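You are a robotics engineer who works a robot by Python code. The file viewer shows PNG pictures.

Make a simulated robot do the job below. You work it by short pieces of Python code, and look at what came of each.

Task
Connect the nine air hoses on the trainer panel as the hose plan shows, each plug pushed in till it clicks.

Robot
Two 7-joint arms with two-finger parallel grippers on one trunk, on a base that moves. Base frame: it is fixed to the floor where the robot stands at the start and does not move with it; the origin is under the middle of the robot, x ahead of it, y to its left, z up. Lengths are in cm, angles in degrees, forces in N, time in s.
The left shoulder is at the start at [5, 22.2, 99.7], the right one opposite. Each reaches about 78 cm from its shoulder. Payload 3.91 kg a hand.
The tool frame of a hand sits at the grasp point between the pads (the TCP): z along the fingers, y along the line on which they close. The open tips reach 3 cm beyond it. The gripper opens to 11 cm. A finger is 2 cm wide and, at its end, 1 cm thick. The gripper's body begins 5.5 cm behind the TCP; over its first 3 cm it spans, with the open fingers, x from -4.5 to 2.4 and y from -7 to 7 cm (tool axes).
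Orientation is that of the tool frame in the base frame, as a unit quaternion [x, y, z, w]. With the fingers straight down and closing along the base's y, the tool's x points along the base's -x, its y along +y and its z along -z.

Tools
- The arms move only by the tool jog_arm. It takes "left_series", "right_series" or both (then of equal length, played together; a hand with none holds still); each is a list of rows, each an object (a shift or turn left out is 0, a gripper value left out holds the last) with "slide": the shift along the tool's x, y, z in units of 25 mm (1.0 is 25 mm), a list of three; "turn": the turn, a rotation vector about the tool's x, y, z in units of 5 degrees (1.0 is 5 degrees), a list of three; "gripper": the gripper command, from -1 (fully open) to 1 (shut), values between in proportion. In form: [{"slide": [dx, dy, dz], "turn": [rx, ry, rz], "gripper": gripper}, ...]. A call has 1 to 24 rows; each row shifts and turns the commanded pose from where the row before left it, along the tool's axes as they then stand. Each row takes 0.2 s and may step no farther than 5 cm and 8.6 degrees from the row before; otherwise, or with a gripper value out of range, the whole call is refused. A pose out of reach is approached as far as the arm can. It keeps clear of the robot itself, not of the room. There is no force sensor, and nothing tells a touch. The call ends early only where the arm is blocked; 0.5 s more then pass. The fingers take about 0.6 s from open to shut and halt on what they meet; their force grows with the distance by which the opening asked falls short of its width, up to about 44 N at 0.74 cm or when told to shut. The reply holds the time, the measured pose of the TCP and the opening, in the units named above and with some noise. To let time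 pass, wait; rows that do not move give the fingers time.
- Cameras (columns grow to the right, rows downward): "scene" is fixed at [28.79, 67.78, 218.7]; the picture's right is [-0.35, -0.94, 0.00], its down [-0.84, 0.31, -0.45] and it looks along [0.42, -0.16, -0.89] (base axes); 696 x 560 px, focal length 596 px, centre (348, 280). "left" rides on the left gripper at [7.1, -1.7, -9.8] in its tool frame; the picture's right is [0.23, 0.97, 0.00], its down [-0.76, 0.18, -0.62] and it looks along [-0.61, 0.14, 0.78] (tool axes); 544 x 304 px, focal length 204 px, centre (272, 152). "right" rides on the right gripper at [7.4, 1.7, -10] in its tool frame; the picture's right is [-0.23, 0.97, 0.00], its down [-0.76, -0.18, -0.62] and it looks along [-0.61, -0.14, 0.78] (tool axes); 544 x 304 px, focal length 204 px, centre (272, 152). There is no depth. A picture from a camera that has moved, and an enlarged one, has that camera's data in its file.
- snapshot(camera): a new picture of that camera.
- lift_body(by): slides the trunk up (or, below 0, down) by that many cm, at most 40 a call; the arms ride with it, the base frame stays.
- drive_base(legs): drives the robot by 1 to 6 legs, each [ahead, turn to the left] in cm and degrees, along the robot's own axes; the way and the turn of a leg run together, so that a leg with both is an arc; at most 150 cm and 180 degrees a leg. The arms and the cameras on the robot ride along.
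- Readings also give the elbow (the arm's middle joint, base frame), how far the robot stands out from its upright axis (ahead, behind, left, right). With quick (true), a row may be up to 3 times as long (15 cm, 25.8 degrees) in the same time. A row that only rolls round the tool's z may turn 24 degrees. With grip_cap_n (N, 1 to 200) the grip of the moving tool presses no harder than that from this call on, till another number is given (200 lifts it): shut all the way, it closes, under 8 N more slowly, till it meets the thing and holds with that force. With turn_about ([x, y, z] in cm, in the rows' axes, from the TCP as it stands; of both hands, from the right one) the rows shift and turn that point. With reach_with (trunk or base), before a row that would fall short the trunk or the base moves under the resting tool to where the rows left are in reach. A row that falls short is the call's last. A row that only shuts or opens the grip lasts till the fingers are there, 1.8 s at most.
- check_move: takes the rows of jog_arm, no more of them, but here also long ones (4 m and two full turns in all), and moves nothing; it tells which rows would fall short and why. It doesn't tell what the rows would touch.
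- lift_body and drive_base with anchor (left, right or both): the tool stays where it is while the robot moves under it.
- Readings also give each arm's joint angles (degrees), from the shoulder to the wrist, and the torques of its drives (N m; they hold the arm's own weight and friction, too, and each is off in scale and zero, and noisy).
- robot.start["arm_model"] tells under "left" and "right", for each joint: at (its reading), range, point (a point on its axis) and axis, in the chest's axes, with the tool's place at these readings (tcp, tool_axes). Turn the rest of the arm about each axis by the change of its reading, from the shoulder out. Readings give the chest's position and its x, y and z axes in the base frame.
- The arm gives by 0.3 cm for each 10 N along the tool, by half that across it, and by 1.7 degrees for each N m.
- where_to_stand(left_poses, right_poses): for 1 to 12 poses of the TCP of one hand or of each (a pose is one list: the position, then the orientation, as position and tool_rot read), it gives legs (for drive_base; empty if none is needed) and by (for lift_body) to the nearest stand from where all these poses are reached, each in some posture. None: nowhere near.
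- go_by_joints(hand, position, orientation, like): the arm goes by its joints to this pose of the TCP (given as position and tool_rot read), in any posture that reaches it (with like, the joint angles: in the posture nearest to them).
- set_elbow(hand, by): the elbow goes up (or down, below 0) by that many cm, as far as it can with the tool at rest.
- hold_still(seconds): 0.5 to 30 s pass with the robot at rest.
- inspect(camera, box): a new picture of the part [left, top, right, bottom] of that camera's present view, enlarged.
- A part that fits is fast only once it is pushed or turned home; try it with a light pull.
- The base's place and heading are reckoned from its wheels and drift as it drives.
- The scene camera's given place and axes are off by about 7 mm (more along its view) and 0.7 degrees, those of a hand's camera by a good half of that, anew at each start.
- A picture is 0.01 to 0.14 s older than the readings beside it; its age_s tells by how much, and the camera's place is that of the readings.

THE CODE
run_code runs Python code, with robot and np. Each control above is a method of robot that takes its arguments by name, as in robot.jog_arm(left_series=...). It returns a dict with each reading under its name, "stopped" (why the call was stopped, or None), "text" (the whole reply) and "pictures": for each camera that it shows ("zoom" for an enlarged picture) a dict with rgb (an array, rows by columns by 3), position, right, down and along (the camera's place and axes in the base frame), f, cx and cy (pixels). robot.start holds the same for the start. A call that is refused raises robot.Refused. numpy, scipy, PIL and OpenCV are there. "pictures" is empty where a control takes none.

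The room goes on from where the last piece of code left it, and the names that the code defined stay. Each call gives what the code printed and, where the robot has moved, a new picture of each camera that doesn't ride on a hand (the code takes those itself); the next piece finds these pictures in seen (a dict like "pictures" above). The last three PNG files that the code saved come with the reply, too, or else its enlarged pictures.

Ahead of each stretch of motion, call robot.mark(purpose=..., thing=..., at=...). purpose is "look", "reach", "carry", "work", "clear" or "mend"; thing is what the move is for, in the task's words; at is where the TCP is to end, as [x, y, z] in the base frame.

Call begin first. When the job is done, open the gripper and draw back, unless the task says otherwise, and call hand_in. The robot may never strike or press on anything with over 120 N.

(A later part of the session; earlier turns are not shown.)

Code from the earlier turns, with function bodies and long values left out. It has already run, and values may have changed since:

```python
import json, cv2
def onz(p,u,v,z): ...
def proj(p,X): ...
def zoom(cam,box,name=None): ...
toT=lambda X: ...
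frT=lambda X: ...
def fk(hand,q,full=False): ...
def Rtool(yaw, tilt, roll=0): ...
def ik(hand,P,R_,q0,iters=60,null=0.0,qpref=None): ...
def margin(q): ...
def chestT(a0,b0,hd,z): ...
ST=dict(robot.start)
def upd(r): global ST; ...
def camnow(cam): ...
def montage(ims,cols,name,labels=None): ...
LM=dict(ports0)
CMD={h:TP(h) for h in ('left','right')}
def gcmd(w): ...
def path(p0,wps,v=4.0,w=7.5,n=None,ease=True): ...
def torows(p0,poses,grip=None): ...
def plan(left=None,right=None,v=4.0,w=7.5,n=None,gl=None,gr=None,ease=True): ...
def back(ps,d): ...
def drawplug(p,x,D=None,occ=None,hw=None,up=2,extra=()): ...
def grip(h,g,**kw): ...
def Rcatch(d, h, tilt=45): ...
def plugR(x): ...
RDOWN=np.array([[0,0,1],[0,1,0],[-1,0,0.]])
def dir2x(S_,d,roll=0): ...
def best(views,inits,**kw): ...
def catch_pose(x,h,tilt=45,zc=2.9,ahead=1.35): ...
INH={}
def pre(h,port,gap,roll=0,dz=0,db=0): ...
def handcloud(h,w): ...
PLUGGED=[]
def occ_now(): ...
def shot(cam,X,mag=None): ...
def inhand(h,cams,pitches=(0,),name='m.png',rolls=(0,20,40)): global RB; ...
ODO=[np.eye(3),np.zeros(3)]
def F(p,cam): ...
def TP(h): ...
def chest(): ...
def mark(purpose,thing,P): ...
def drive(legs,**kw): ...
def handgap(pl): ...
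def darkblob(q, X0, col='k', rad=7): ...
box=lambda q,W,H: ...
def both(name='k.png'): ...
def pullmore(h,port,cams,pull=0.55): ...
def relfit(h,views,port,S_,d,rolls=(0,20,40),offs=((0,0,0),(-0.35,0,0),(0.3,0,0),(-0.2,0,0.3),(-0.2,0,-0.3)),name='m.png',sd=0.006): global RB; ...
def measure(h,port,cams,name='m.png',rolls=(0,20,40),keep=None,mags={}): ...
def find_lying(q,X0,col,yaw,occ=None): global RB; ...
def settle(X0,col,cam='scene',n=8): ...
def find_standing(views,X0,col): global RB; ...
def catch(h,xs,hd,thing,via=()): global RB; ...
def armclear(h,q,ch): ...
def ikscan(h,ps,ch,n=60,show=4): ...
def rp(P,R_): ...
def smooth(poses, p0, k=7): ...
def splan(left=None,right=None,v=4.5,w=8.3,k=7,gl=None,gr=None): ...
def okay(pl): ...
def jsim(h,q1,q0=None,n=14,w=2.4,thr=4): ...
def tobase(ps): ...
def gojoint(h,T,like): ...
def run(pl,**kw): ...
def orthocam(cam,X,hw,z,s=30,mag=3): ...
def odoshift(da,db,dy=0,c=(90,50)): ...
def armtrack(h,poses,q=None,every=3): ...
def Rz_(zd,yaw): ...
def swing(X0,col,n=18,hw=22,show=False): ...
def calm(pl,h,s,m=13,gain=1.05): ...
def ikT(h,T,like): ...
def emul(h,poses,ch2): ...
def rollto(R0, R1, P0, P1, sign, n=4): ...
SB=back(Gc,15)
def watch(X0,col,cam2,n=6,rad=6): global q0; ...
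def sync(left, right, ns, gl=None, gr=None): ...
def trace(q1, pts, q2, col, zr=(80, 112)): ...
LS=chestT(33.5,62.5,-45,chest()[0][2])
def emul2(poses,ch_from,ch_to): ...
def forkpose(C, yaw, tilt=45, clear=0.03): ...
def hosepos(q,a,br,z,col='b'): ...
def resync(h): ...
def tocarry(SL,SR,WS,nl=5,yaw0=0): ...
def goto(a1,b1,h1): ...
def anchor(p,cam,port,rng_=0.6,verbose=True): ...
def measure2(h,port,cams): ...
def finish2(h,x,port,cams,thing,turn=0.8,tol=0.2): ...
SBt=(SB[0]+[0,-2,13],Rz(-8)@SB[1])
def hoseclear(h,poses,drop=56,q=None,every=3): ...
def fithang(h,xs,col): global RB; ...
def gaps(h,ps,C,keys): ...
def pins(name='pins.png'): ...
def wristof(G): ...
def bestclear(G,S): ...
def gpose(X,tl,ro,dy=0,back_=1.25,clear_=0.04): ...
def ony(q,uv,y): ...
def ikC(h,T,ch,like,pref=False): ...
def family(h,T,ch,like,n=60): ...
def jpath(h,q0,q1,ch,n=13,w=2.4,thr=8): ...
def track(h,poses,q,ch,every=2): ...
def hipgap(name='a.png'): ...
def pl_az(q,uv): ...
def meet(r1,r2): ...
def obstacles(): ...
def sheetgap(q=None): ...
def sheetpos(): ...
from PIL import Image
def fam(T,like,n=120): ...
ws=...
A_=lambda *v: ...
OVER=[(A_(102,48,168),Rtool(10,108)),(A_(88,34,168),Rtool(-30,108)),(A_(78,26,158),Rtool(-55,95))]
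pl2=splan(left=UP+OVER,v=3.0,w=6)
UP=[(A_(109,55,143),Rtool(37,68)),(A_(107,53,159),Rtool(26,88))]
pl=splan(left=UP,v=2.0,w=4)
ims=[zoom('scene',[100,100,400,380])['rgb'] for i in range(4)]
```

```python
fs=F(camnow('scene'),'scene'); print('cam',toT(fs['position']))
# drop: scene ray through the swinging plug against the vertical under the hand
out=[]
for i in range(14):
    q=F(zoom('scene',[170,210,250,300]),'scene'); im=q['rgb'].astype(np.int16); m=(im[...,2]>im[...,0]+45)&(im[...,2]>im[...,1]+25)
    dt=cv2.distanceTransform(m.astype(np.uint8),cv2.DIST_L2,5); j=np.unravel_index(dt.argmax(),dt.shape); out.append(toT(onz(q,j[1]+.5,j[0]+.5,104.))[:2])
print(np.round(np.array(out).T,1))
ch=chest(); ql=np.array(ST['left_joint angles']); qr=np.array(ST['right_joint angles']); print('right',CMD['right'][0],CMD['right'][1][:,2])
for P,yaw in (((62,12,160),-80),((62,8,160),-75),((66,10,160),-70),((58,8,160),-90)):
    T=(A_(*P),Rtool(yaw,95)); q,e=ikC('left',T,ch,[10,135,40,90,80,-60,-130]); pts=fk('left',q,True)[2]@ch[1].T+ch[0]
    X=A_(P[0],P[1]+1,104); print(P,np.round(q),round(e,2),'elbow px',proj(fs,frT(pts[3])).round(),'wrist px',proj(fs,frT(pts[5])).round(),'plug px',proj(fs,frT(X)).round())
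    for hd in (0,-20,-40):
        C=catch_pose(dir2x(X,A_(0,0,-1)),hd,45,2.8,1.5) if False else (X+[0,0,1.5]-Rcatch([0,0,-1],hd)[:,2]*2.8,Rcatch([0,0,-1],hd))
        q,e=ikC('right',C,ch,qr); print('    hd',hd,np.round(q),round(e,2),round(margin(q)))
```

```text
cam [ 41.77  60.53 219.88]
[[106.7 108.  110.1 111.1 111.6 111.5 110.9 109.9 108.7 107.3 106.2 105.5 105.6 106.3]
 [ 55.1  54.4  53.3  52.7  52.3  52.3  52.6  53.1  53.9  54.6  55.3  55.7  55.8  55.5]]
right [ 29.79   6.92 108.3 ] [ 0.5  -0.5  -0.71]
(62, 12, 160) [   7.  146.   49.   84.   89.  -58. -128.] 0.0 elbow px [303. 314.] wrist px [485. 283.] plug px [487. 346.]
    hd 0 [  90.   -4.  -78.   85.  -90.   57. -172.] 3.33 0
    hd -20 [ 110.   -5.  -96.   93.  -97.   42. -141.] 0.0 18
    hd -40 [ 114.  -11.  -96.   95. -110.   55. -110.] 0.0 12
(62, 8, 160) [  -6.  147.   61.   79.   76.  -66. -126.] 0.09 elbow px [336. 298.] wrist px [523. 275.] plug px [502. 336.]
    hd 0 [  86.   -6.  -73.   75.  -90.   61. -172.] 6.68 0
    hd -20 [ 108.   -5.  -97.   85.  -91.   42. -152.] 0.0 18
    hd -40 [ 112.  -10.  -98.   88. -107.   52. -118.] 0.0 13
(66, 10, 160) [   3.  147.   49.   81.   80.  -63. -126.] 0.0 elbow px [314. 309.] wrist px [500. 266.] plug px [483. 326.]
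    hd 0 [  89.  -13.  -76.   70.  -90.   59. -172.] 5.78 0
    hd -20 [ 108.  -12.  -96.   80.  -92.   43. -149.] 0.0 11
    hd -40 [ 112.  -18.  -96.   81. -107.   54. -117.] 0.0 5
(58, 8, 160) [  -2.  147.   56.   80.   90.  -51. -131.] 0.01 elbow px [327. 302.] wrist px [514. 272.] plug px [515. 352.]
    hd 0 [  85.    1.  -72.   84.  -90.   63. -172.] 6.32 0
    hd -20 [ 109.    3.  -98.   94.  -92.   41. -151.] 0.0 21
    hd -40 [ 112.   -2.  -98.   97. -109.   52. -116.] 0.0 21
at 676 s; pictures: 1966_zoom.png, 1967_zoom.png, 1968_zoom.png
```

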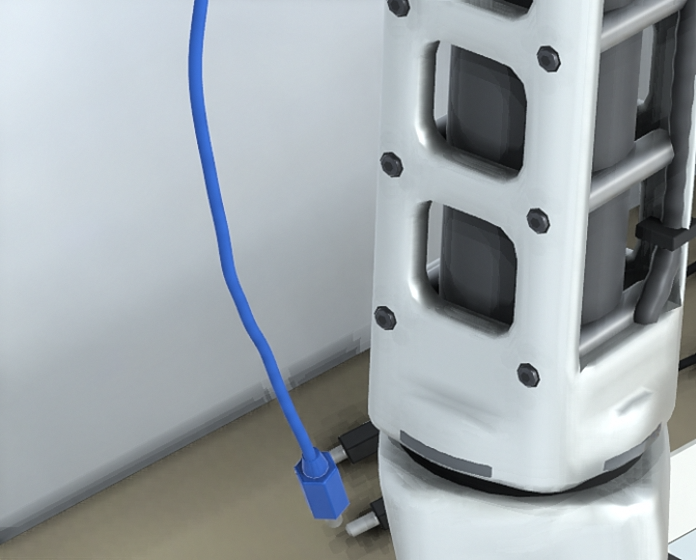

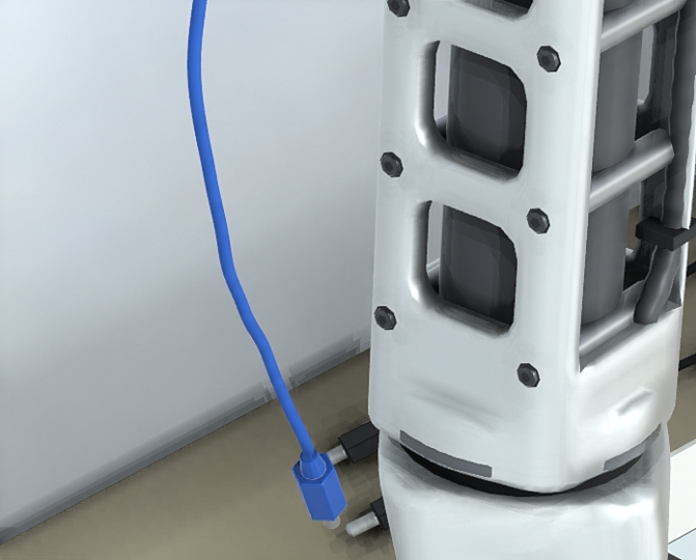

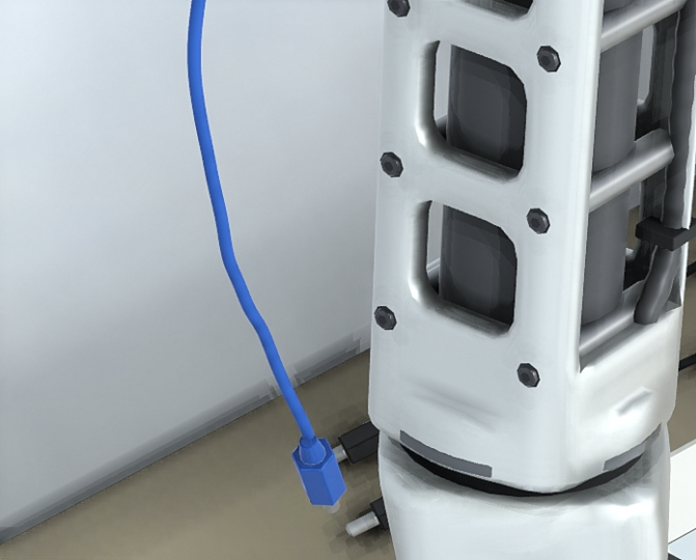

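```python
def catchT(X,hd,zc=2.8,ahead=1.5):
    R_=Rcatch([0,0,-1],hd); return (A_(*X)+[0,0,ahead]-R_[:,2]*zc,R_)
for yaw,P in ((-95,(63,14,160)),(-85,(64,15,160))):
    OVER=[(A_(102,48,168),Rtool(10,105)),(A_(88,34,168),Rtool(-30,105)),(A_(75,23,164),Rtool(-62,100)),(A_(*P),Rtool(yaw,95))]
    Xh=A_(P[0],P[1]-2,104); RS=back(catchT(Xh,-38),14)
    pl=splan(left=OVER,right=[RS],v=3.2,w=6.5); print(len(pl['left'][0]),okay(pl)); hoseclear('left',pl['left'][0],56,every=4); print(RS[0],np.round(ikC('right',RS,ch,qr)[0]),np.round(ikC('right',catchT(Xh,-38),ch,qr)[0]))
```

```text
27 True
   0 [107.  53. 159.] [  29.  138.    8.   51.   30.  -83. -149.] 0.0 arm 17.2 sheet 9.3
   4 [104.  50. 164.] [  28.  137.   20.   54.   27.  -79. -153.] 0.0 arm 16.5 sheet 7.3
   8 [ 97.  43. 168.] [  27.  139.   29.   63.   40.  -76. -156.] 0.0 arm 15.6 sheet 5.6
   12 [ 88.  34. 167.] [  26.  140.   36.   72.   59.  -77. -151.] 0.0 arm 15.6 panel 8.0
   16 [ 79.  26. 165.] [  23.  140.   41.   79.   76.  -73. -143.] 0.0 arm 16.3 panel 17.8
   20 [ 70.  19. 162.] [  17.  138.   47.   84.   90.  -63. -140.] 0.0 arm 17.2 panel 27.9
   24 [ 64.  15. 160.] [   9.  137.   52.   85.   99.  -53. -142.] 0.0 arm 17.5 panel 34.4
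   26 [ 63.  14. 160.] [   8.  137.   53.   85.  101.  -52. -143.] 0.0 arm 17.5 plate 35.3
[ 53.64  19.31 117.38] [ 128.    3.  -87.  109.  -93.   59. -113.] [ 113.  -12.  -97.   91. -108.   53. -115.]
26 True
   0 [107.  53. 159.] [  29.  138.    8.   51.   30.  -83. -149.] 0.0 arm 17.2 sheet 9.3
   4 [104.  50. 164.] [  28.  137.   20.   55.   27.  -79. -153.] 0.0 arm 16.5 sheet 7.2
   8 [ 97.  43. 168.] [  27.  139.   29.   63.   40.  -76. -156.] 0.0 arm 15.6 sheet 5.5
   12 [ 88.  34. 167.] [  26.  140.   36.   72.   60.  -77. -150.] 0.0 arm 15.6 panel 8.3
   16 [ 78.  26. 165.] [  23.  140.   41.   80.   76.  -73. -143.] 0.0 arm 16.4 panel 18.3
   20 [ 69.  19. 162.] [  17.  140.   46.   85.   89.  -64. -137.] 0.0 arm 17.2 panel 28.5
   24 [ 64.  15. 160.] [  12.  140.   49.   87.   94.  -58. -135.] 0.0 arm 17.5 panel 33.7
   25 [ 64.  15. 160.] [  11.  140.   50.   87.   94.  -57. -135.] 0.0 arm 17.5 panel 34.1
[ 54.64  20.31 117.38] [ 129.    1.  -86.  108.  -93.   60. -111.] [ 113.  -14.  -96.   90. -109.   54. -114.]
at 679 s; pictures: scene
```

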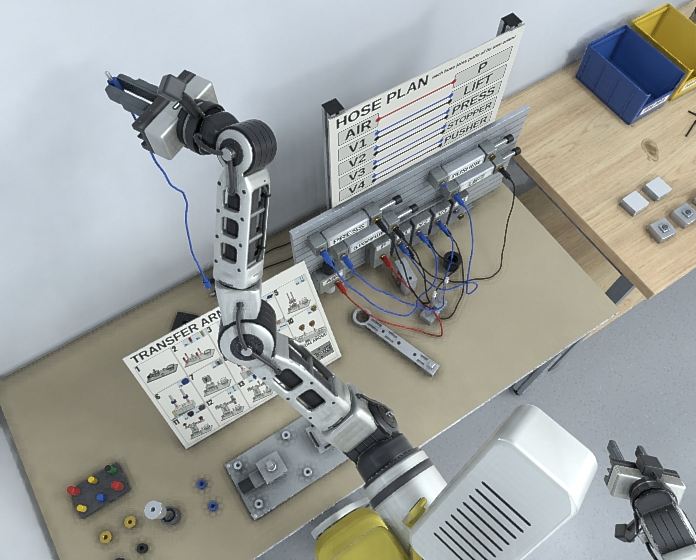

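```python
OVER=[(A_(102,48,168),Rtool(10,105)),(A_(88,34,168),Rtool(-30,105)),(A_(75,23,164),Rtool(-62,100)),(A_(63,13,159),Rtool(-93,95))]
Xh=A_(63,11,103.5); RS=back(catchT(Xh,-38),11); RS=(RS[0]+[-1.5,0,-2],RS[1])
for v in (3.4,3.6,3.8,4.0,4.2):
    pl=splan(left=OVER,right=[RS],v=v,w=v*2.0)
    if len(pl['left'][0])<=24: break
print(v,len(pl['left'][0]))
if okay(pl):
    mark('carry','blue hose (PUSHER to V4)',OVER[-1][0]); r=run(pl)
both('k.png')
```

```text
3.8 24
left err [-0.03  0.12 -0.15] [ 0.   -0.07  0.05] open 1.33 q [   4.  134.   58.   88.   93.  -55. -138.] elb [ 81.  43. 137.]
right err [-0.08  0.   -0.01] [0.08 0.18 0.07] open 4.01 q [ 121.    3.  -91.  110. -102.   57. -111.] elb [ 16.  21. 130.]
at 687 s; pictures: scene, k.png
```

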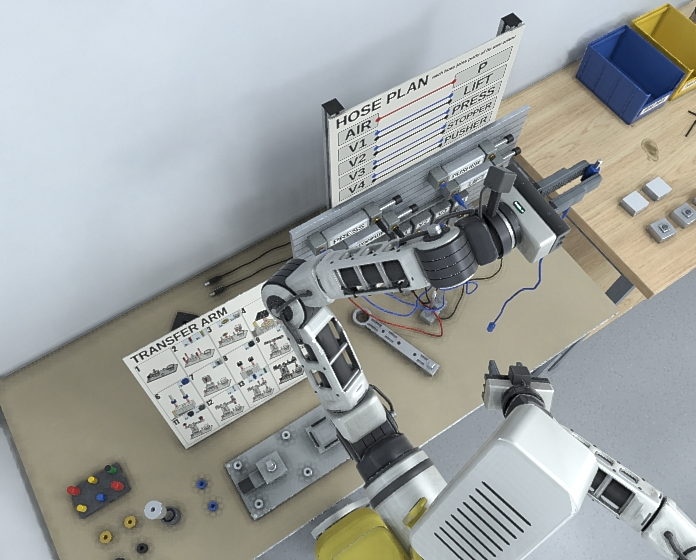

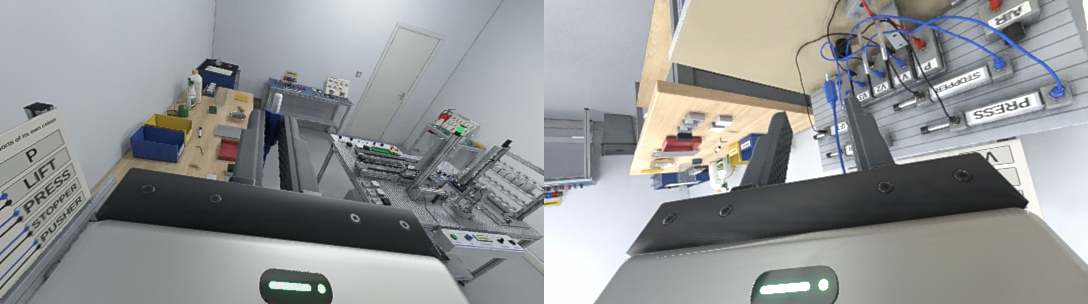

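```python
upd(robot.hold_still(seconds=30)); upd(robot.hold_still(seconds=20))
s=swing([63.5,11,106],'b',n=18,hw=10,show=True); print(s, abs(s['z']))
W=watch([s['c'][0],s['c'][1],106],'b','right',n=6,rad=6)
zoom('scene',[180,230,320,340],'z.png');
print(sheetpos())
```

```text
code154:19: RuntimeWarning: Mean of empty slice.
  sc=np.minimum(e,2).mean()
[]
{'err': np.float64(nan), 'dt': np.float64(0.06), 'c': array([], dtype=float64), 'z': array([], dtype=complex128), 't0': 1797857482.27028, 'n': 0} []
Traceback (most recent call last):
  File "code289", line 3, in <module>
    W=watch([s['c'][0],s['c'][1],106],'b','right',n=6,rad=6)
             ~~~~~~^^^
IndexError: index 0 is out of bounds for axis 0 with size 0
at 738 s; pictures: scene, 1995_zoom.png, 1996_zoom.png, 1997_zoom.png
```

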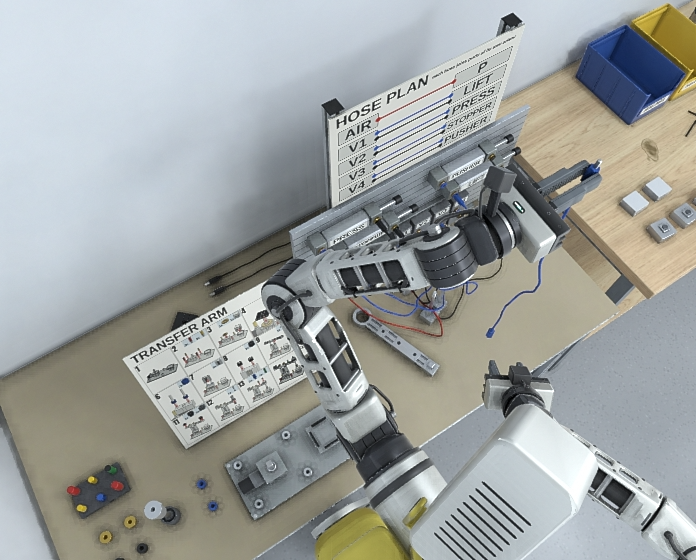

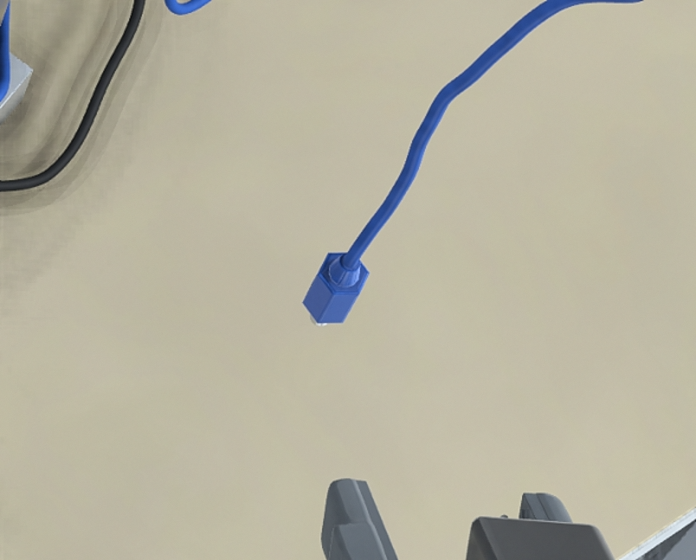

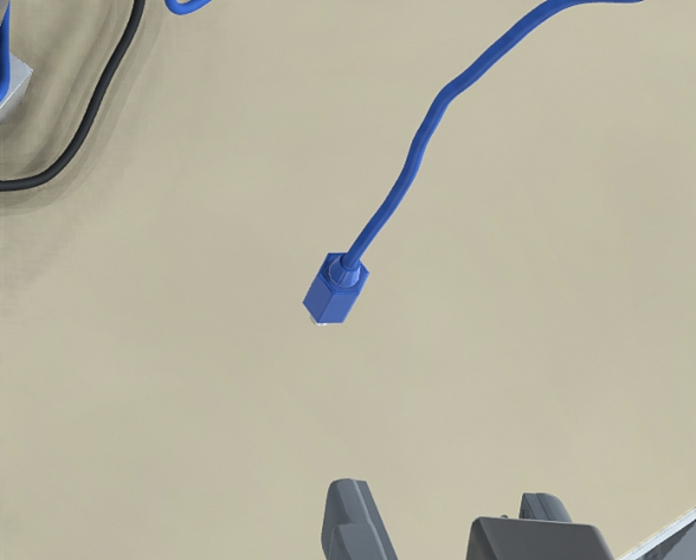

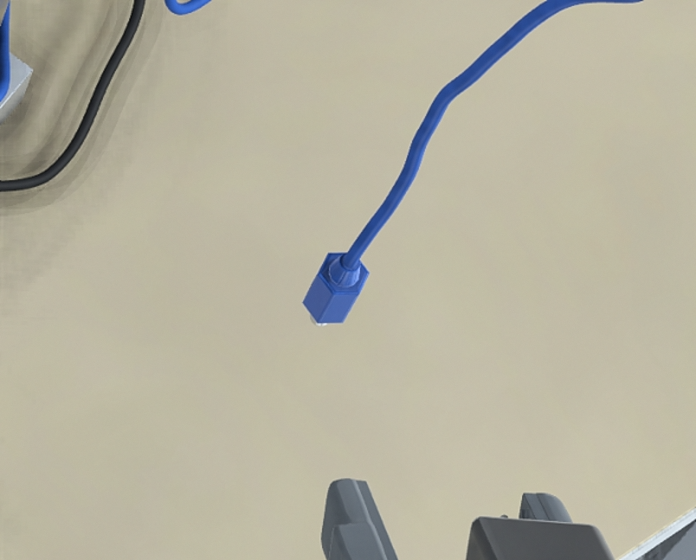

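```python
fs=F(camnow('scene'),'scene'); X0=toT(onz(fs,490.5,334,105.)); print(X0)
W=watch(X0,'b','right',n=3,rad=3)
xs=np.r_[W.mean(0)-[0,0,1.3],0,0,0]
x1,x2=fithang('right',xs,'b'); print(x1,x2); RB=RDOWN; print(plugR(x1)[:,0],plugR(x2)[:,0])
print(sheetpos())
```

```text
[ 63.58  11.16 105.  ]
[[ 63.89  63.89  63.89]
 [ 10.67  10.67  10.67]
 [104.19 104.19 104.2 ]] [ 63.89  10.67 104.19]
(array([ 63.89,  10.67, 104.18]), [array([ 1.5, -0.8]), array([ 1. , -0.1])])
best [ 63.24  11.11 103.25  -2.82   1.41 -26.79] d [ 0.02 -0.05 -1.  ] scores [np.float64(28.0), np.float64(27.9), np.float64(27.9), np.float64(27.9), np.float64(27.9), np.float64(27.8), np.float64(15.8), np.float64(15.7), np.float64(15.7), np.float64(15.5)]
best [ 63.29  11.07 103.22  -2.62   1.16 -26.81] d [ 0.02 -0.05 -1.  ] scores [np.float64(15.3), np.float64(15.2), np.float64(15.1)]
[ 63.24  11.11 103.25  -2.82   1.41 -26.79] [ 63.29  11.07 103.22  -2.62   1.16 -26.81]
[ 0.02 -0.05 -1.  ] [ 0.02 -0.05 -1.  ]
[np.float64(151.0), np.float64(107.8), np.float64(64.4)]
at 738 s; pictures: k.png
```

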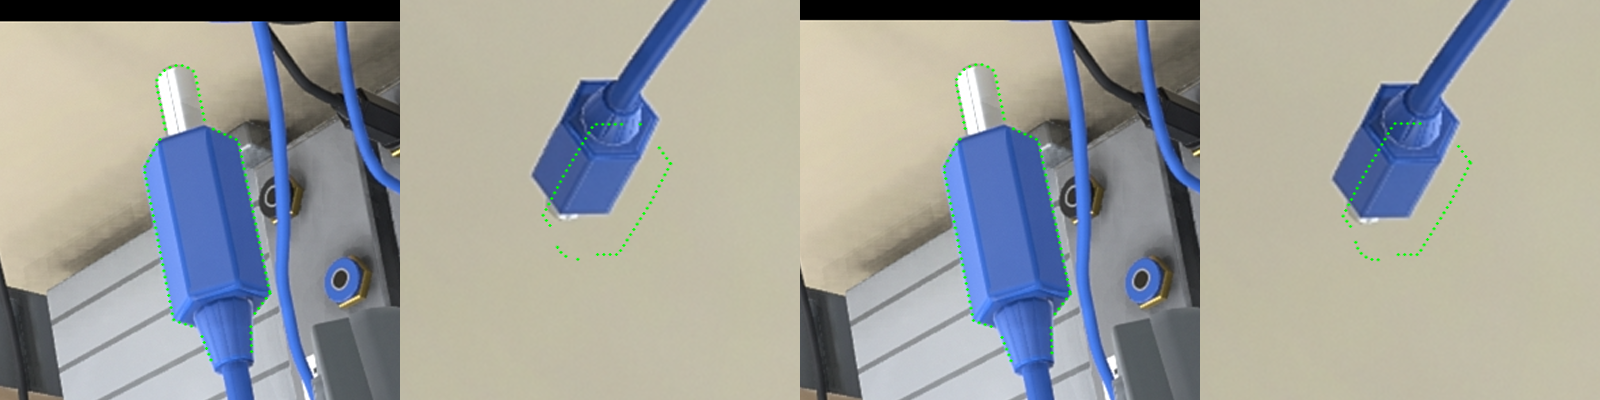

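```python
RB=RDOWN; xs=x1.copy(); C=catch_pose(xs,-38,45,2.8,1.5); RB=np.eye(3)
mark('reach','second plug of the blue hose',C[0])
pl=plan(right=[back(C,4.5)],v=2.5)
if okay(pl): run(pl)
xs_=np.r_[xs[:3],0,0,0]
RB=RDOWN; occ=occ_now(); q=shot('right',xs[:3]+[0,0,1.3]); x1=best([(q,occ)],[xs,xs+[.3,-.25,-.2,0,0,0],xs+[-.3,.25,.2,0,0,0]],rs=(14,10,6,4,3,2)); Image.fromarray(drawplug(q,x1,None,occ)).save('k.png'); C1=catch_pose(x1,-38,45,2.8,1.5); RB=np.eye(3); print(C1[0]-C[0])
```

```text
right err [-0.08 -0.1  -0.07] [-0.02 -0.01 -0.07] open 4.01 q [ 117.   -6.  -96.  100. -111.   53. -109.] elb [ 20.  20. 128.]
best [ 63.42  11.1  103.31  -3.08   1.67 -25.67] d [ 0.03 -0.05 -1.  ] scores [np.float64(30.1), np.float64(30.1), np.float64(30.0)]
[0.17 0.01 0.04]
at 740 s; pictures: scene, k.png
```

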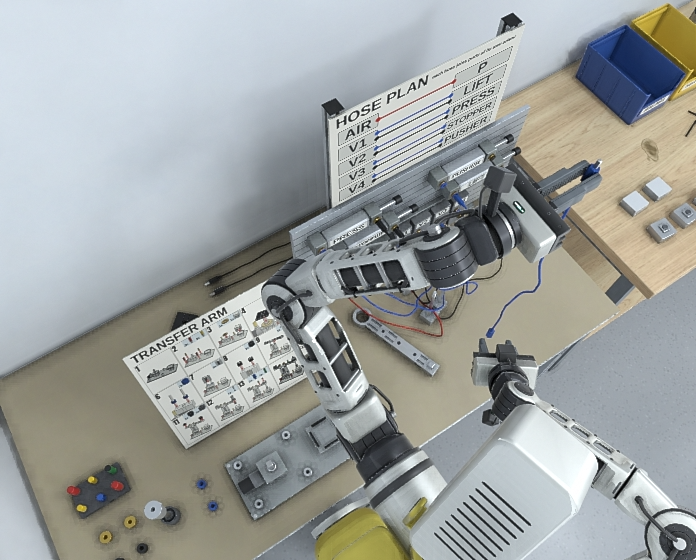

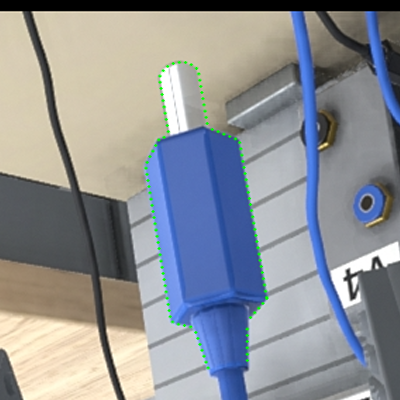

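```python
pl=plan(right=[C1],v=1.6,gr=gcmd(2.8)); run(pl)
RB=RDOWN; occ=occ_now(); q=shot('right',x1[:3]+[0,0,1.3]); x2=best([(q,occ)],[x1],rs=(14,10,6,4,3,2)); P,R_=TP('right'); s_=R_.T@(x2[:3]-P); print('in tool',s_); im0=drawplug(q,x2,None,occ); RB=np.eye(3)
if abs(s_[1])<0.45 and abs(s_[0]-1.06)<0.45 and abs(s_[2]-3.86)<0.5:
    grip('right',1.0); 
    P,R_=TP('right'); INH['right']=(s_*[1,0,1],np.array([.7071,0,.7071]))
    INH['right']=inhand('right',['right'],pitches=(0,)); print(INH['right'])
Image.fromarray(im0).save('k.png')
```

```text
right err [-0.03 -0.14  0.06] [ 0.19 -0.01  0.06] open 2.84 q [ 113.  -12. -100.   92. -114.   50. -110.] elb [ 23.  19. 125.]
best [ 63.32  11.13 103.29  -4.69   3.17 -29.04] d [ 0.06 -0.08 -1.  ] scores [np.float64(32.4)]
in tool [1.21 0.08 3.79]
right opening 1.36
best [ 63.05  11.07 103.29  -1.51   1.16 -26.6 ] d [ 0.03 -0.08 -1.  ] scores [np.float64(16.6), np.float64(14.3), np.float64(13.8)]
in tool [ 1.34 -0.12  3.65] [ 0.69 -0.03  0.72] tilt 46.15790848094979
(array([ 1.34, -0.  ,  3.65]), array([ 0.69, -0.  ,  0.72]))
at 742 s; pictures: scene, m.png, k.png
```

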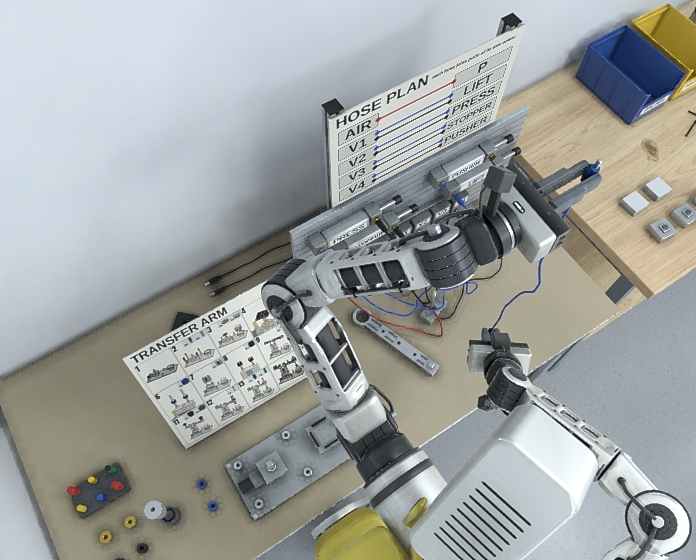

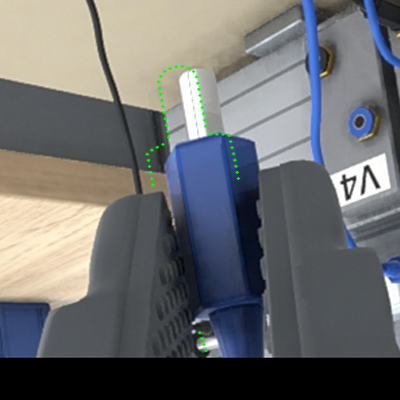

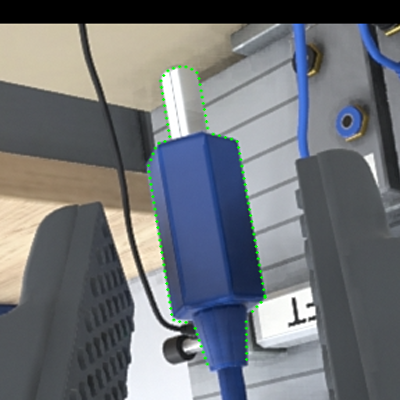

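```python
P,R_=TP('right'); occ=occ_now(); RB=RDOWN; S0=P+R_@A_(1.15,0.0,3.8); q=shot('right',S0)
ini=[dir2x(S0+R_[:,1]*dy,R_@A_(.7071,0,.7071),r_) for dy in (-0.1,0.1,0.3) for r_ in (0,20,40)]
x=best([(q,occ)],ini,rs=(16,12,8,5,3,2,2),prior=lambda x:[(R_.T@plugR(x)[:,0])[1]/0.03]); print(R_.T@(x[:3]-P),R_.T@plugR(x)[:,0],ST['right_opening'])
Image.fromarray(drawplug(q,x,None,occ,up=2)).resize((800,800)).save('k.png'); xin=(R_.T@(x[:3]-P),R_.T@plugR(x)[:,0]); RB=np.eye(3)
```

```text
best [ 63.46  11.07 103.24  -3.23   2.22 -24.23] d [ 0.04 -0.06 -1.  ] scores [np.float64(29.5), np.float64(29.0), np.float64(24.6), np.float64(24.3), np.float64(24.1), np.float64(23.5), np.float64(18.0), np.float64(15.0), np.float64(9.3)]
[1.16 0.12 3.92] [0.7  0.   0.71] 1.36
at 742 s; pictures: k.png
```

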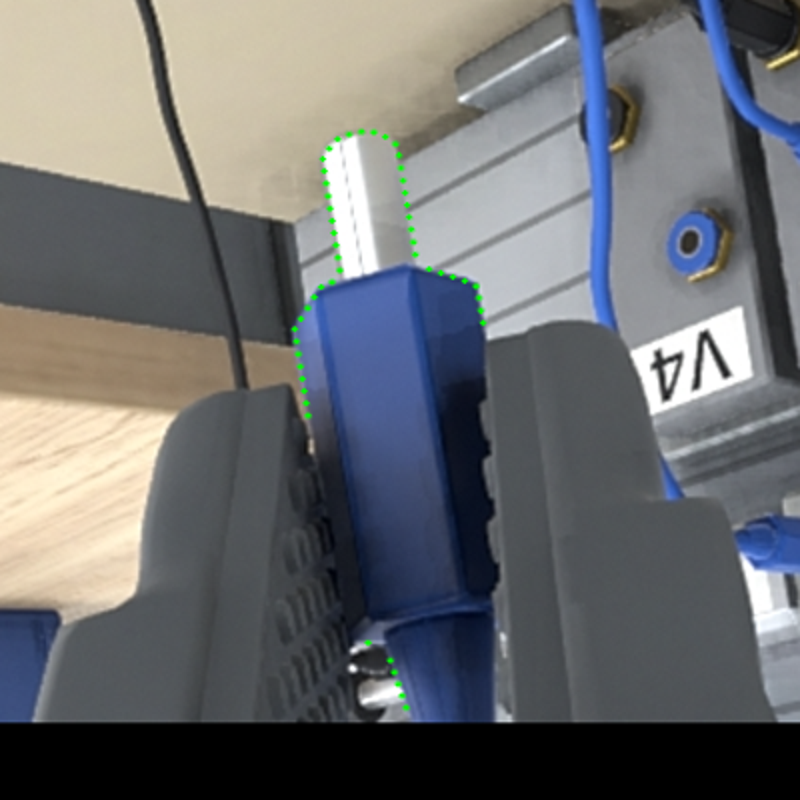

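```python
INH['right']=(xin[0],xin[1]*[1,0,1]); print(PLUGGED, {k:LM[k].round(1) for k in LM if k[:2] in('V4','PU','LI','V3')})
O=obstacles(); keys=[k for k in O]
def gp_(h,ps,thr=2.5):
    C=handcloud(h,2.6); X={k:v@ps[1].T+ps[0] for k,v in C.items()}; out={}
    for part,Xp in X.items():
        for k in keys:
            d=O[k](Xp).min()
            if d<thr: out[part+'-'+k]=round(float(d),1)
    return out
for ro in (-30,-20,-10,0,10,20,30,40):
    print('V4b',ro,gp_('right',pre('right','V4b',-1.29,ro),1.8))
for ro in (-20,0,20):
    print('PUSHb',ro,gp_('left',pre('left','PUSHb',-1.29,ro),2.5))
for ro in (-20,0,20,35): print('V4k',ro,gp_('right',pre('right','V4k',-1.29,ro),1.8))
```

```text
['LIFTk', 'V1k', 'AIR', 'P', 'V3k', 'STOPk', 'V3b', 'STOPb', 'PRESSk', 'V2k', 'PRESSb', 'V2b', 'V1b', 'LIFTb'] {'V3b': array([97.3, -3.3, 90.1]), 'V3k': array([97.3, -5.7, 85.5]), 'V4b': array([97.3, -9.3, 90.1]), 'V4k': array([ 97.3, -11.7,  85.5]), 'PUSHb': array([ 97.3,  -1.7, 107.4]), 'PUSHk': array([ 97.3, -16.2, 107.4]), 'LIFTb': array([97.3, -6.8, 99.4]), 'LIFTk': array([ 97.3, -21.2,  99.4])}
V4b -30 {'finger-panel': 1.6, 'finger-ports': 0.6, 'finger-plugV3b': 1.4}
V4b -20 {'finger-panel': 1.6, 'finger-ports': 0.6, 'finger-plugV3b': 1.7}
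V4b -10 {'finger-panel': 1.6, 'finger-ports': 0.6}
V4b 0 {'finger-panel': 1.6, 'finger-ports': 0.7}
V4b 10 {'finger-panel': 1.6, 'finger-ports': 0.7}
V4b 20 {'finger-panel': 1.6, 'finger-ports': 0.7}
V4b 30 {'finger-panel': 1.6, 'finger-ports': 0.6}
V4b 40 {'finger-panel': 1.6, 'finger-ports': 0.6, 'cam-plugLIFTk': 0.7}
PUSHb -20 {'finger-panel': 1.2, 'finger-ports': 0.4, 'cam-plan': 0.9}
PUSHb 0 {'finger-panel': 1.2, 'finger-ports': 0.5, 'cam-plan': 0.9}
PUSHb 20 {'finger-panel': 1.2, 'finger-ports': 0.4, 'cam-plan': 0.9}
V4k -20 {'finger-panel': 1.6, 'finger-ports': 0.6, 'finger-plugV3k': 1.7, 'cam-plugLIFTb': 0.4}
V4k 0 {'finger-panel': 1.6, 'finger-ports': 0.7}
V4k 20 {'finger-panel': 1.6, 'finger-ports': 0.7, 'cam-plugLIFTk': 1.1}
V4k 35 {'finger-panel': 1.6, 'finger-ports': 0.6, 'cam-plugLIFTk': 0.8}
at 742 s; pictures: none, as the robot has not moved
```

```python
ch=chest(); print(ch[0], toT(ODO[0]@np.array([*ST['robot x, y, heading'][:2],0])+ODO[1]))
def bestq(h,T,ch_,likes):
    out=[]
    for like in likes:
        q,e=ik(h,ch_[1].T@(T[0]-ch_[0]),ch_[1].T@T[1],np.array(like,float),iters=100,null=0.3)
        out.append((e>0.05,-margin(q),q,e))
    out.sort(key=lambda t:t[:2]); return out[0][2],out[0][3]
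LK={'left':[[100,20,70,70,90,-50,-20],[100,20,70,70,-90,50,160],[100,20,70,70,90,-50,40],[80,20,20,70,0,-80,0],[80,20,-60,70,90,50,0]],'right':[[100,20,-70,70,-90,50,20],[113,-12,-100,92,-114,50,60]]}
for st in ((34.4,-7,0),(34.4,-10,0),(34.4,-7,-10),(36,-8,0),(34.4,0,-10)):
    c_=chestT(*st,114.7); print(st)
    for h,T in (('left',pre('left','PUSHb',-2,0)),('left',pre('left','PUSHb',-2,-20)),('left',pre('left','PUSHk',-2,-20)),('right',pre('right','V4b',-2,25)),('right',pre('right','V4k',-2,15))):
        q,e=bestq(h,T,c_,LK[h]); print('   ',h,np.round(T[0]),np.round(q),round(e,2),armclear(h,q,c_))
print(SB,SBt,LS)
```

```text
[ 36.6   50.41 114.86] [36.49 50.66  0.  ]
(34.4, -7, 0)
    left [ 96.  -2. 110.] [ 84. -23.  11.  42. 160. 110.  10.] 0.04 (7.8, 'plan', array([ 67.,   4., 114.]))
    left [ 96.  -1. 110.] [  76.  -18.  -23.   19.   -9.  108. -171.] 82.97 (0.2, 'panel', array([ 67.,   5., 110.]))
    left [ 96. -15. 110.] [  76.  -20.  -21.   19.   -8.  107. -171.] 82.08 (0.8, 'panel', array([ 67.,   5., 110.]))
    right [ 94. -10.  92.] [  72.   25.  -86.   88. -146.   51.   89.] 0.0 (10.4, 'plugLIFTk', array([ 66., -40., 106.]))
    right [ 94. -12.  87.] [  72.   24.  -92.   85. -149.   53.   88.] 0.0 (9.8, 'plugLIFTk', array([ 66., -40., 106.]))
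(34.4, -10, 0)
    left [ 96.  -2. 110.] [ 82. -23.  17.  47. 153. 112.   4.] 0.01 (7.9, 'plan', array([ 67.,   1., 113.]))
    left [ 96.  -1. 110.] [127. -23. 147.  56.  63.  71. -14.] 0.95 (7.8, 'plan', array([ 63.,   2., 130.]))
    left [ 96. -15. 110.] [ 117.  -11. -137.   34.  -25.   65.   32.] 0.0 (7.9, 'plan', array([ 66.,   5., 126.]))
    right [ 94. -10.  92.] [  73.   20.  -86.   85. -147.   52.   91.] 0.0 (10.4, 'plugLIFTk', array([ 67., -41., 106.]))
    right [ 94. -12.  87.] [  72.   19.  -92.   82. -150.   54.   89.] 0.0 (9.8, 'plugLIFTk', array([ 67., -40., 106.]))
(34.4, -7, -10)
    left [ 96.  -2. 110.] [131. -23. 147.  63.  41.  66.  -3.] 4.22 (7.2, 'plan', array([ 63.,  -0., 132.]))
    left [ 96.  -1. 110.] [ 128.   26. -135.   70.  -41.   57.   37.] 0.0 (7.9, 'plan', array([ 67.,  22., 131.]))
    left [ 96. -15. 110.] [ 123.    1. -138.   51.  -30.   58.   41.] 0.0 (7.9, 'plan', array([ 68.,   9., 130.]))
    right [ 94. -10.  92.] [  72.   10.  -85.   76. -142.   47.   80.] 0.0 (10.4, 'plugLIFTk', array([ 63., -38., 106.]))
    right [ 94. -12.  87.] [  71.    9.  -90.   72. -146.   49.   78.] 0.0 (9.8, 'plugLIFTk', array([ 63., -37., 105.]))
(36, -8, 0)
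    left [ 96.  -2. 110.] [131. -23. 147.  57.  44.  68.  -2.] 14.08 (7.2, 'plan', array([ 63.,   4., 132.]))
    left [ 96.  -1. 110.] [ 125.   12. -134.   62.  -33.   58.   30.] 0.0 (7.9, 'plan', array([ 66.,  19., 130.]))
    left [ 96. -15. 110.] [ 119.  -11. -136.   39.  -25.   62.   36.] 0.0 (7.9, 'plan', array([ 67.,   7., 127.]))
    right [ 94. -10.  92.] [  73.   25.  -87.   91. -148.   53.   93.] 0.0 (10.4, 'plugLIFTk', array([ 68., -41., 106.]))
    right [ 94. -12.  87.] [  72.   24.  -93.   88. -151.   55.   91.] 0.0 (9.8, 'plugLIFTk', array([ 68., -41., 106.]))
(34.4, 0, -10)
    left [ 96.  -2. 110.] [ 80. -23.  15.  50. 152. 114.  13.] 0.01 (7.9, 'plan', array([ 68.,   5., 112.]))
    left [ 96.  -1. 110.] [ 127.   14. -137.   64.  -36.   55.   40.] 0.0 (7.9, 'plan', array([ 68.,  23., 131.]))
    left [ 96. -15. 110.] [ 115.  -13. -140.   28.  -25.   66.   41.] 0.0 (7.9, 'plan', array([ 68.,   9., 125.]))
    right [ 94. -10.  92.] [  72.   21.  -85.   81. -137.   43.   75.] 0.0 (10.4, 'plugLIFTk', array([ 61., -36., 106.]))
    right [ 94. -12.  87.] [  71.   20.  -90.   78. -143.   45.   73.] 0.0 (9.8, 'plugLIFTk', array([ 61., -36., 106.]))
(array([63.97, 32.74, 95.31]), array([[-0.7 , -0.14,  0.7 ],
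       [-0.1 ,  0.99,  0.1 ],
       [-0.71,  0.  , -0.71]])) (array([ 63.97,  30.74, 108.31]), array([[-0.71,  0.  ,  0.71],
       [ 0.  ,  1.  , -0.  ],
       [-0.71,  0.  , -0.71]])) (array([ 33.5 ,  62.5 , 115.06]), array([[ 0.71,  0.71,  0.  ],
       [-0.71,  0.71,  0.  ],
       [ 0.  ,  0.  ,  1.  ]]))
at 742 s; pictures: none, as the robot has not moved
```

```python
def chk(h,ws,step=True):
    ps=path(CMD[h],ws,4,7.5,24,False); r=robot.check_move(**{h+'_series':torows(CMD[h],ps)}); return 'ok' if 'every row' in r['text'] else r['text'][:170]
def chkw(h,ws):
    r=robot.check_move(**{h+'_series':torows(CMD[h],ws)}); return 'ok' if 'every row' in r['text'] else r['text'][:170]
ql=np.array(ST['left_joint angles'])
for st in ((34.4,-2,-25),(34.4,-6,-25),(34.4,-6,-32),(34.4,-6,-18)):
    c_=chestT(*st,114.8)
    for ro in (0,-15):
        tg=[(A_(84,12,130),Rtool(0,30)),pre('left','PUSHb',8,ro,dz=6),pre('left','PUSHb',3,ro),pre('left','PUSHb',-3.5,ro)]
        ws_=[(A_(69,6,143),Rtool(-80,70)),(A_(72,5,134),Rtool(-70,45))]+emul('left',tg,c_)
        q=ql.copy()
        for P,R_ in path(CMD['left'],ws_,4,7.5,40,False): q,e=ik('left',ch[1].T@(P-ch[0]),ch[1].T@R_,q,null=0.1)
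        print(st,ro,np.round(q),round(e,2),chkw('left',ws_))
```

```text
(34.4, -2, -25) 0 [ -53.  147.   53.   73.  111.  -77. -125.] 0.1 ok
(34.4, -2, -25) -15 [ -49.  139.   48.   79.  119.  -64. -127.] 0.0 ok
(34.4, -6, -25) 0 [ -47.  143.   45.   77.  114.  -74. -128.] 0.0 ok
(34.4, -6, -25) -15 [ -45.  134.   44.   82.  119.  -64. -130.] 0.0 ok
(34.4, -6, -32) 0 [ -39.  134.   37.   85.  111.  -75. -125.] 0.0 ok
(34.4, -6, -32) -15 [ -34.  124.   35.   89.  116.  -66. -128.] 0.0 ok
(34.4, -6, -18) 0 [ -64.  147.   71.   68.  100.  -85. -129.] 1.66 left hand would fall short: row 6 (row 6: joint 1, 2 at its end (1 is at the shoulder); short by 0.4 cm and 0.0 degrees; another posture of the arm reaches the last pose;
(34.4, -6, -18) -15 [ -53.  144.   52.   74.  121.  -65. -134.] 0.0 ok
at 742 s; pictures: scene
```

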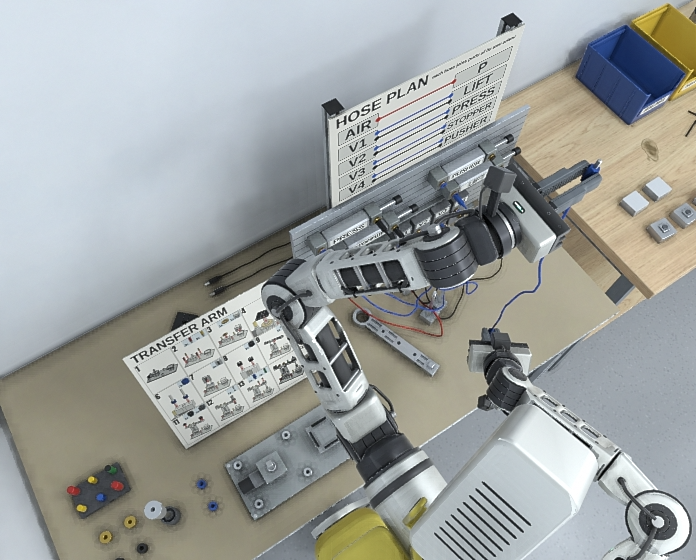

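```python
WS=chestT(34.6,-5,-25,114.8); qr=np.array(ST['right_joint angles'])
SL=(A_(82,12,130),Rtool(0,30,-10)); SR=(A_(75,-15,118),Rtool(0,45,15))
CL,CR=emul('left',[SL,SR],WS); print(CL[0],CR[0])
P0,R0=CMD['right']; ro=rollto(R0,Rtool(-42,45,0),P0,P0,+1,n=4)
wr=[(P0+[-1.5,1,2],R0),[(A_(57.5,14.5,110.5),ro[0][1]),(A_(55,15,112),ro[1][1])],[(A_(52.5,14.5,114),ro[2][1]),(A_(50,13,116),ro[3][1])],CR]
wl=[(A_(65,11,154),Rtool(-90,88)),(A_(70,5,142),Rtool(-80,68)),(A_(73,5,134),Rtool(-70,45)),CL]
pl=sync(wl,wr,[3,7,7,6]); print(okay(pl)); handgap(pl)
print([round(float(np.linalg.norm(a[0]-b[0]))) for a,b in zip(pl['left'][0],pl['right'][0])])
q=track('right',pl['right'][0],qr,ch,every=4); q2=track('left',pl['left'][0],ql,ch,every=4)
tg=[pre('right','V4b',9,25,dz=8,db=-3),pre('right','V4b',3,25),pre('right','V4b',-3.5,25)]
print(chkw('right',[pl['right'][0][i] for i in range(2,23,4)]+emul('right',tg,WS)))
track('right',path(SR,tg,4,7.5,12,False),q,WS,every=3);
```

```text
[ 72.26  14.85 130.06] [ 44.87   9.62 118.06]
rows 24 max [(np.float64(2.0), np.float64(3.6)), (np.float64(1.1), np.float64(13.1))]
True
hand gap [30.0, 28.6, 27.2, 26.3, 25.3, 24.5, 23.9, 23.8, 23.2, 22.8, 22.0, 19.9, 18.2, 17.0, 16.2, 16.1, 16.7, 17.9, 19.1, 20.4, 20.1, 20.2, 20.6, 21.0]
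[51, 49, 47, 45, 43, 41, 39, 38, 37, 35, 35, 34, 33, 32, 31, 31, 30, 30, 30, 29, 29, 30, 30, 30]
   0 [ 62.  13. 107.] [ 112.  -11.  -98.   92. -115.   52. -111.] 0.0 (34.7, 'pin1', array([ 22.,  18., 125.]))
   4 [ 59.  14. 109.] [ 111.   -7.  -92.   99. -115.   59.  -93.] 0.0 (37.3, 'plate', array([ 20.,  18., 125.]))
   8 [ 56.  15. 111.] [ 110.   -1.  -87.  105. -113.   65.  -42.] 0.0 (39.5, 'plate', array([ 17.,  17., 125.]))
   12 [ 53.  15. 113.] [ 110.    3.  -83.  108. -109.   68.    7.] 0.0 (42.4, 'plate', array([ 15.,  17., 125.]))
   16 [ 50.  13. 116.] [ 111.    9.  -80.  108. -104.   70.   54.] 0.0 (46.1, 'plate', array([ 12.,  18., 126.]))
   20 [ 47.  11. 117.] [ 112.   14.  -80.  110. -104.   71.   73.] 0.0 (48.8, 'plate', array([  9.,  18., 126.]))
   23 [ 45.  10. 118.] [ 112.   17.  -80.  110. -104.   73.   82.] 0.0 (49.0, 'plate', array([  8.,  19., 126.]))
   0 [ 63.  13. 158.] [   6.  135.   54.   89.   95.  -54. -138.] 0.0 (20.9, 'plate', array([ 79.,  47., 137.]))
   4 [ 66.  10. 151.] [   7.  133.   45.   94.   97.  -56. -137.] 0.0 (20.9, 'plate', array([ 80.,  47., 136.]))
   8 [ 69.   6. 145.] [   3.  132.   41.   96.   96.  -61. -136.] 0.0 (20.9, 'plate', array([ 80.,  45., 136.]))
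   12 [ 71.   5. 139.] [  -1.  133.   39.   95.  100.  -69. -135.] 0.0 (20.9, 'plate', array([ 80.,  44., 136.]))
   16 [ 73.   5. 135.] [  -6.  134.   39.   91.  105.  -78. -135.] 0.0 (20.9, 'plate', array([ 80.,  42., 136.]))
   20 [ 73.  11. 132.] [   1.  127.   37.   98.  112.  -87. -129.] 0.0 (20.9, 'plate', array([ 82.,  45., 134.]))
   23 [ 72.  15. 130.] [   8.  123.   35.  103.  117.  -92. -124.] 0.0 (20.9, 'plate', array([ 83.,  46., 132.]))
ok
   0 [ 76. -15. 115.] [ 108.   17.  -81.  110. -109.   70.   83.] 0.0 (35.4, 'ports', array([ 52., -45., 124.]))
   3 [ 80. -14. 107.] [  92.   14.  -83.  107. -125.   65.   84.] 0.0 (28.2, 'ports', array([ 54., -44., 116.]))
   6 [ 84. -13.  99.] [  75.    9.  -81.   96. -138.   58.   78.] 0.0 (21.5, 'plugLIFTk', array([ 55., -42., 107.]))
   9 [ 90. -10.  92.] [  66.   -2.  -79.   74. -143.   49.   68.] 0.0 (14.7, 'plugLIFTk', array([ 56., -36., 103.]))
   11 [ 96. -10.  92.] [  70.  -13.  -78.   49. -131.   40.   54.] 0.0 (9.1, 'plugLIFTk', array([ 58., -31., 105.]))
at 742 s; pictures: scene
```

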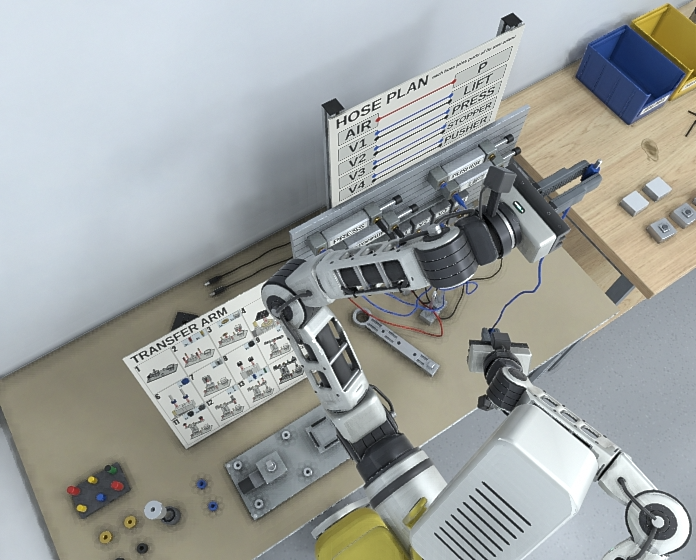

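```python
pl=sync(wl,wr,[3,11,12,6])
if okay(pl):
    mark('carry','blue hose (PUSHER to V4)',CR[0]); r=run(pl)
both('k.png'); zoom('scene',[380,230,660,455],'z.png');
```

```text
rows 33 max [(np.float64(1.9), np.float64(3.1)), (np.float64(1.1), np.float64(8.4))]
left err [0.09 0.02 0.05] [ 0.05 -0.07 -0.1 ] open 1.32 q [   5.  121.   39.  103.  115.  -94. -123.] elb [ 86.  42. 131.]
right err [-0.07 -0.16 -0.12] [0.09 0.12 0.03] open 1.36 q [  96.   12.  -63.  110. -114.   89.   76.] elb [ 10.  17. 118.]
at 749 s; pictures: scene, k.png, z.png
```

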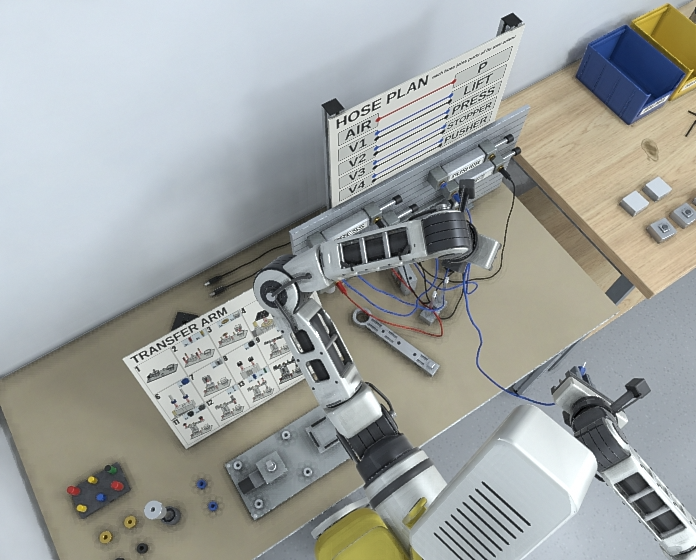

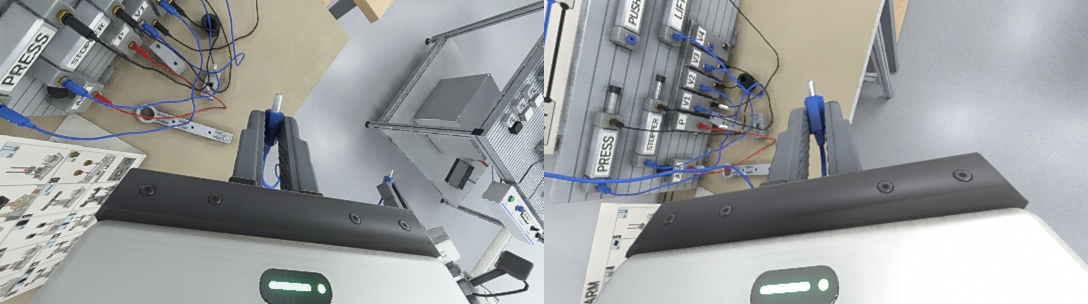

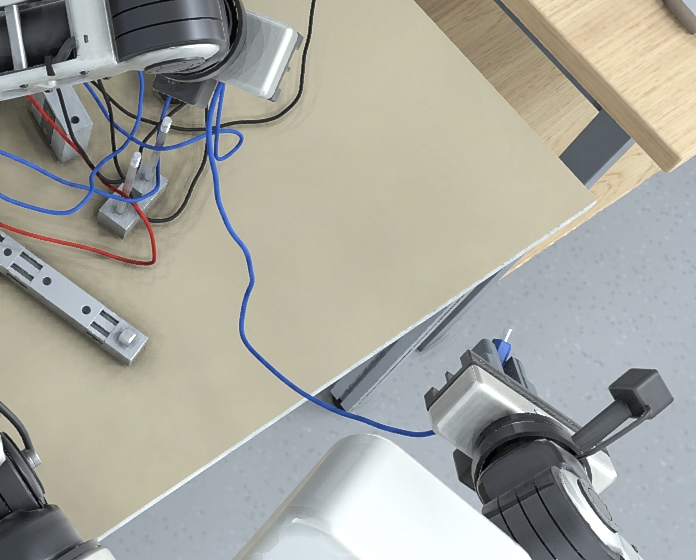

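```python
p=F(robot.snapshot(camera='left')['pictures']['left'],'left'); Image.fromarray(p['rgb']).resize((1632,912),Image.BICUBIC).save('l.png')
for uv in ((367,125),(428,41),(480,134)):
    print(uv,[np.round(toT(onz(p,*uv,z))) for z in (0,40,80)])
print(ST['stands out']); hipgap()
```

```text
(367, 125) [array([-31., -52.,   0.]), array([ -1., -33.,  40.]), array([ 29., -14.,  80.])]
(428, 41) [array([ -33., -141.,    0.]), array([ -2., -97.,  40.]), array([ 29., -54.,  80.])]
(480, 134) [array([-155., -131.,    0.]), array([-90., -90.,  40.]), array([-25., -49.,  80.])]
[43.9, 29.3, 54.4, 33.0]
at 749 s; pictures: l.png, a.png
```

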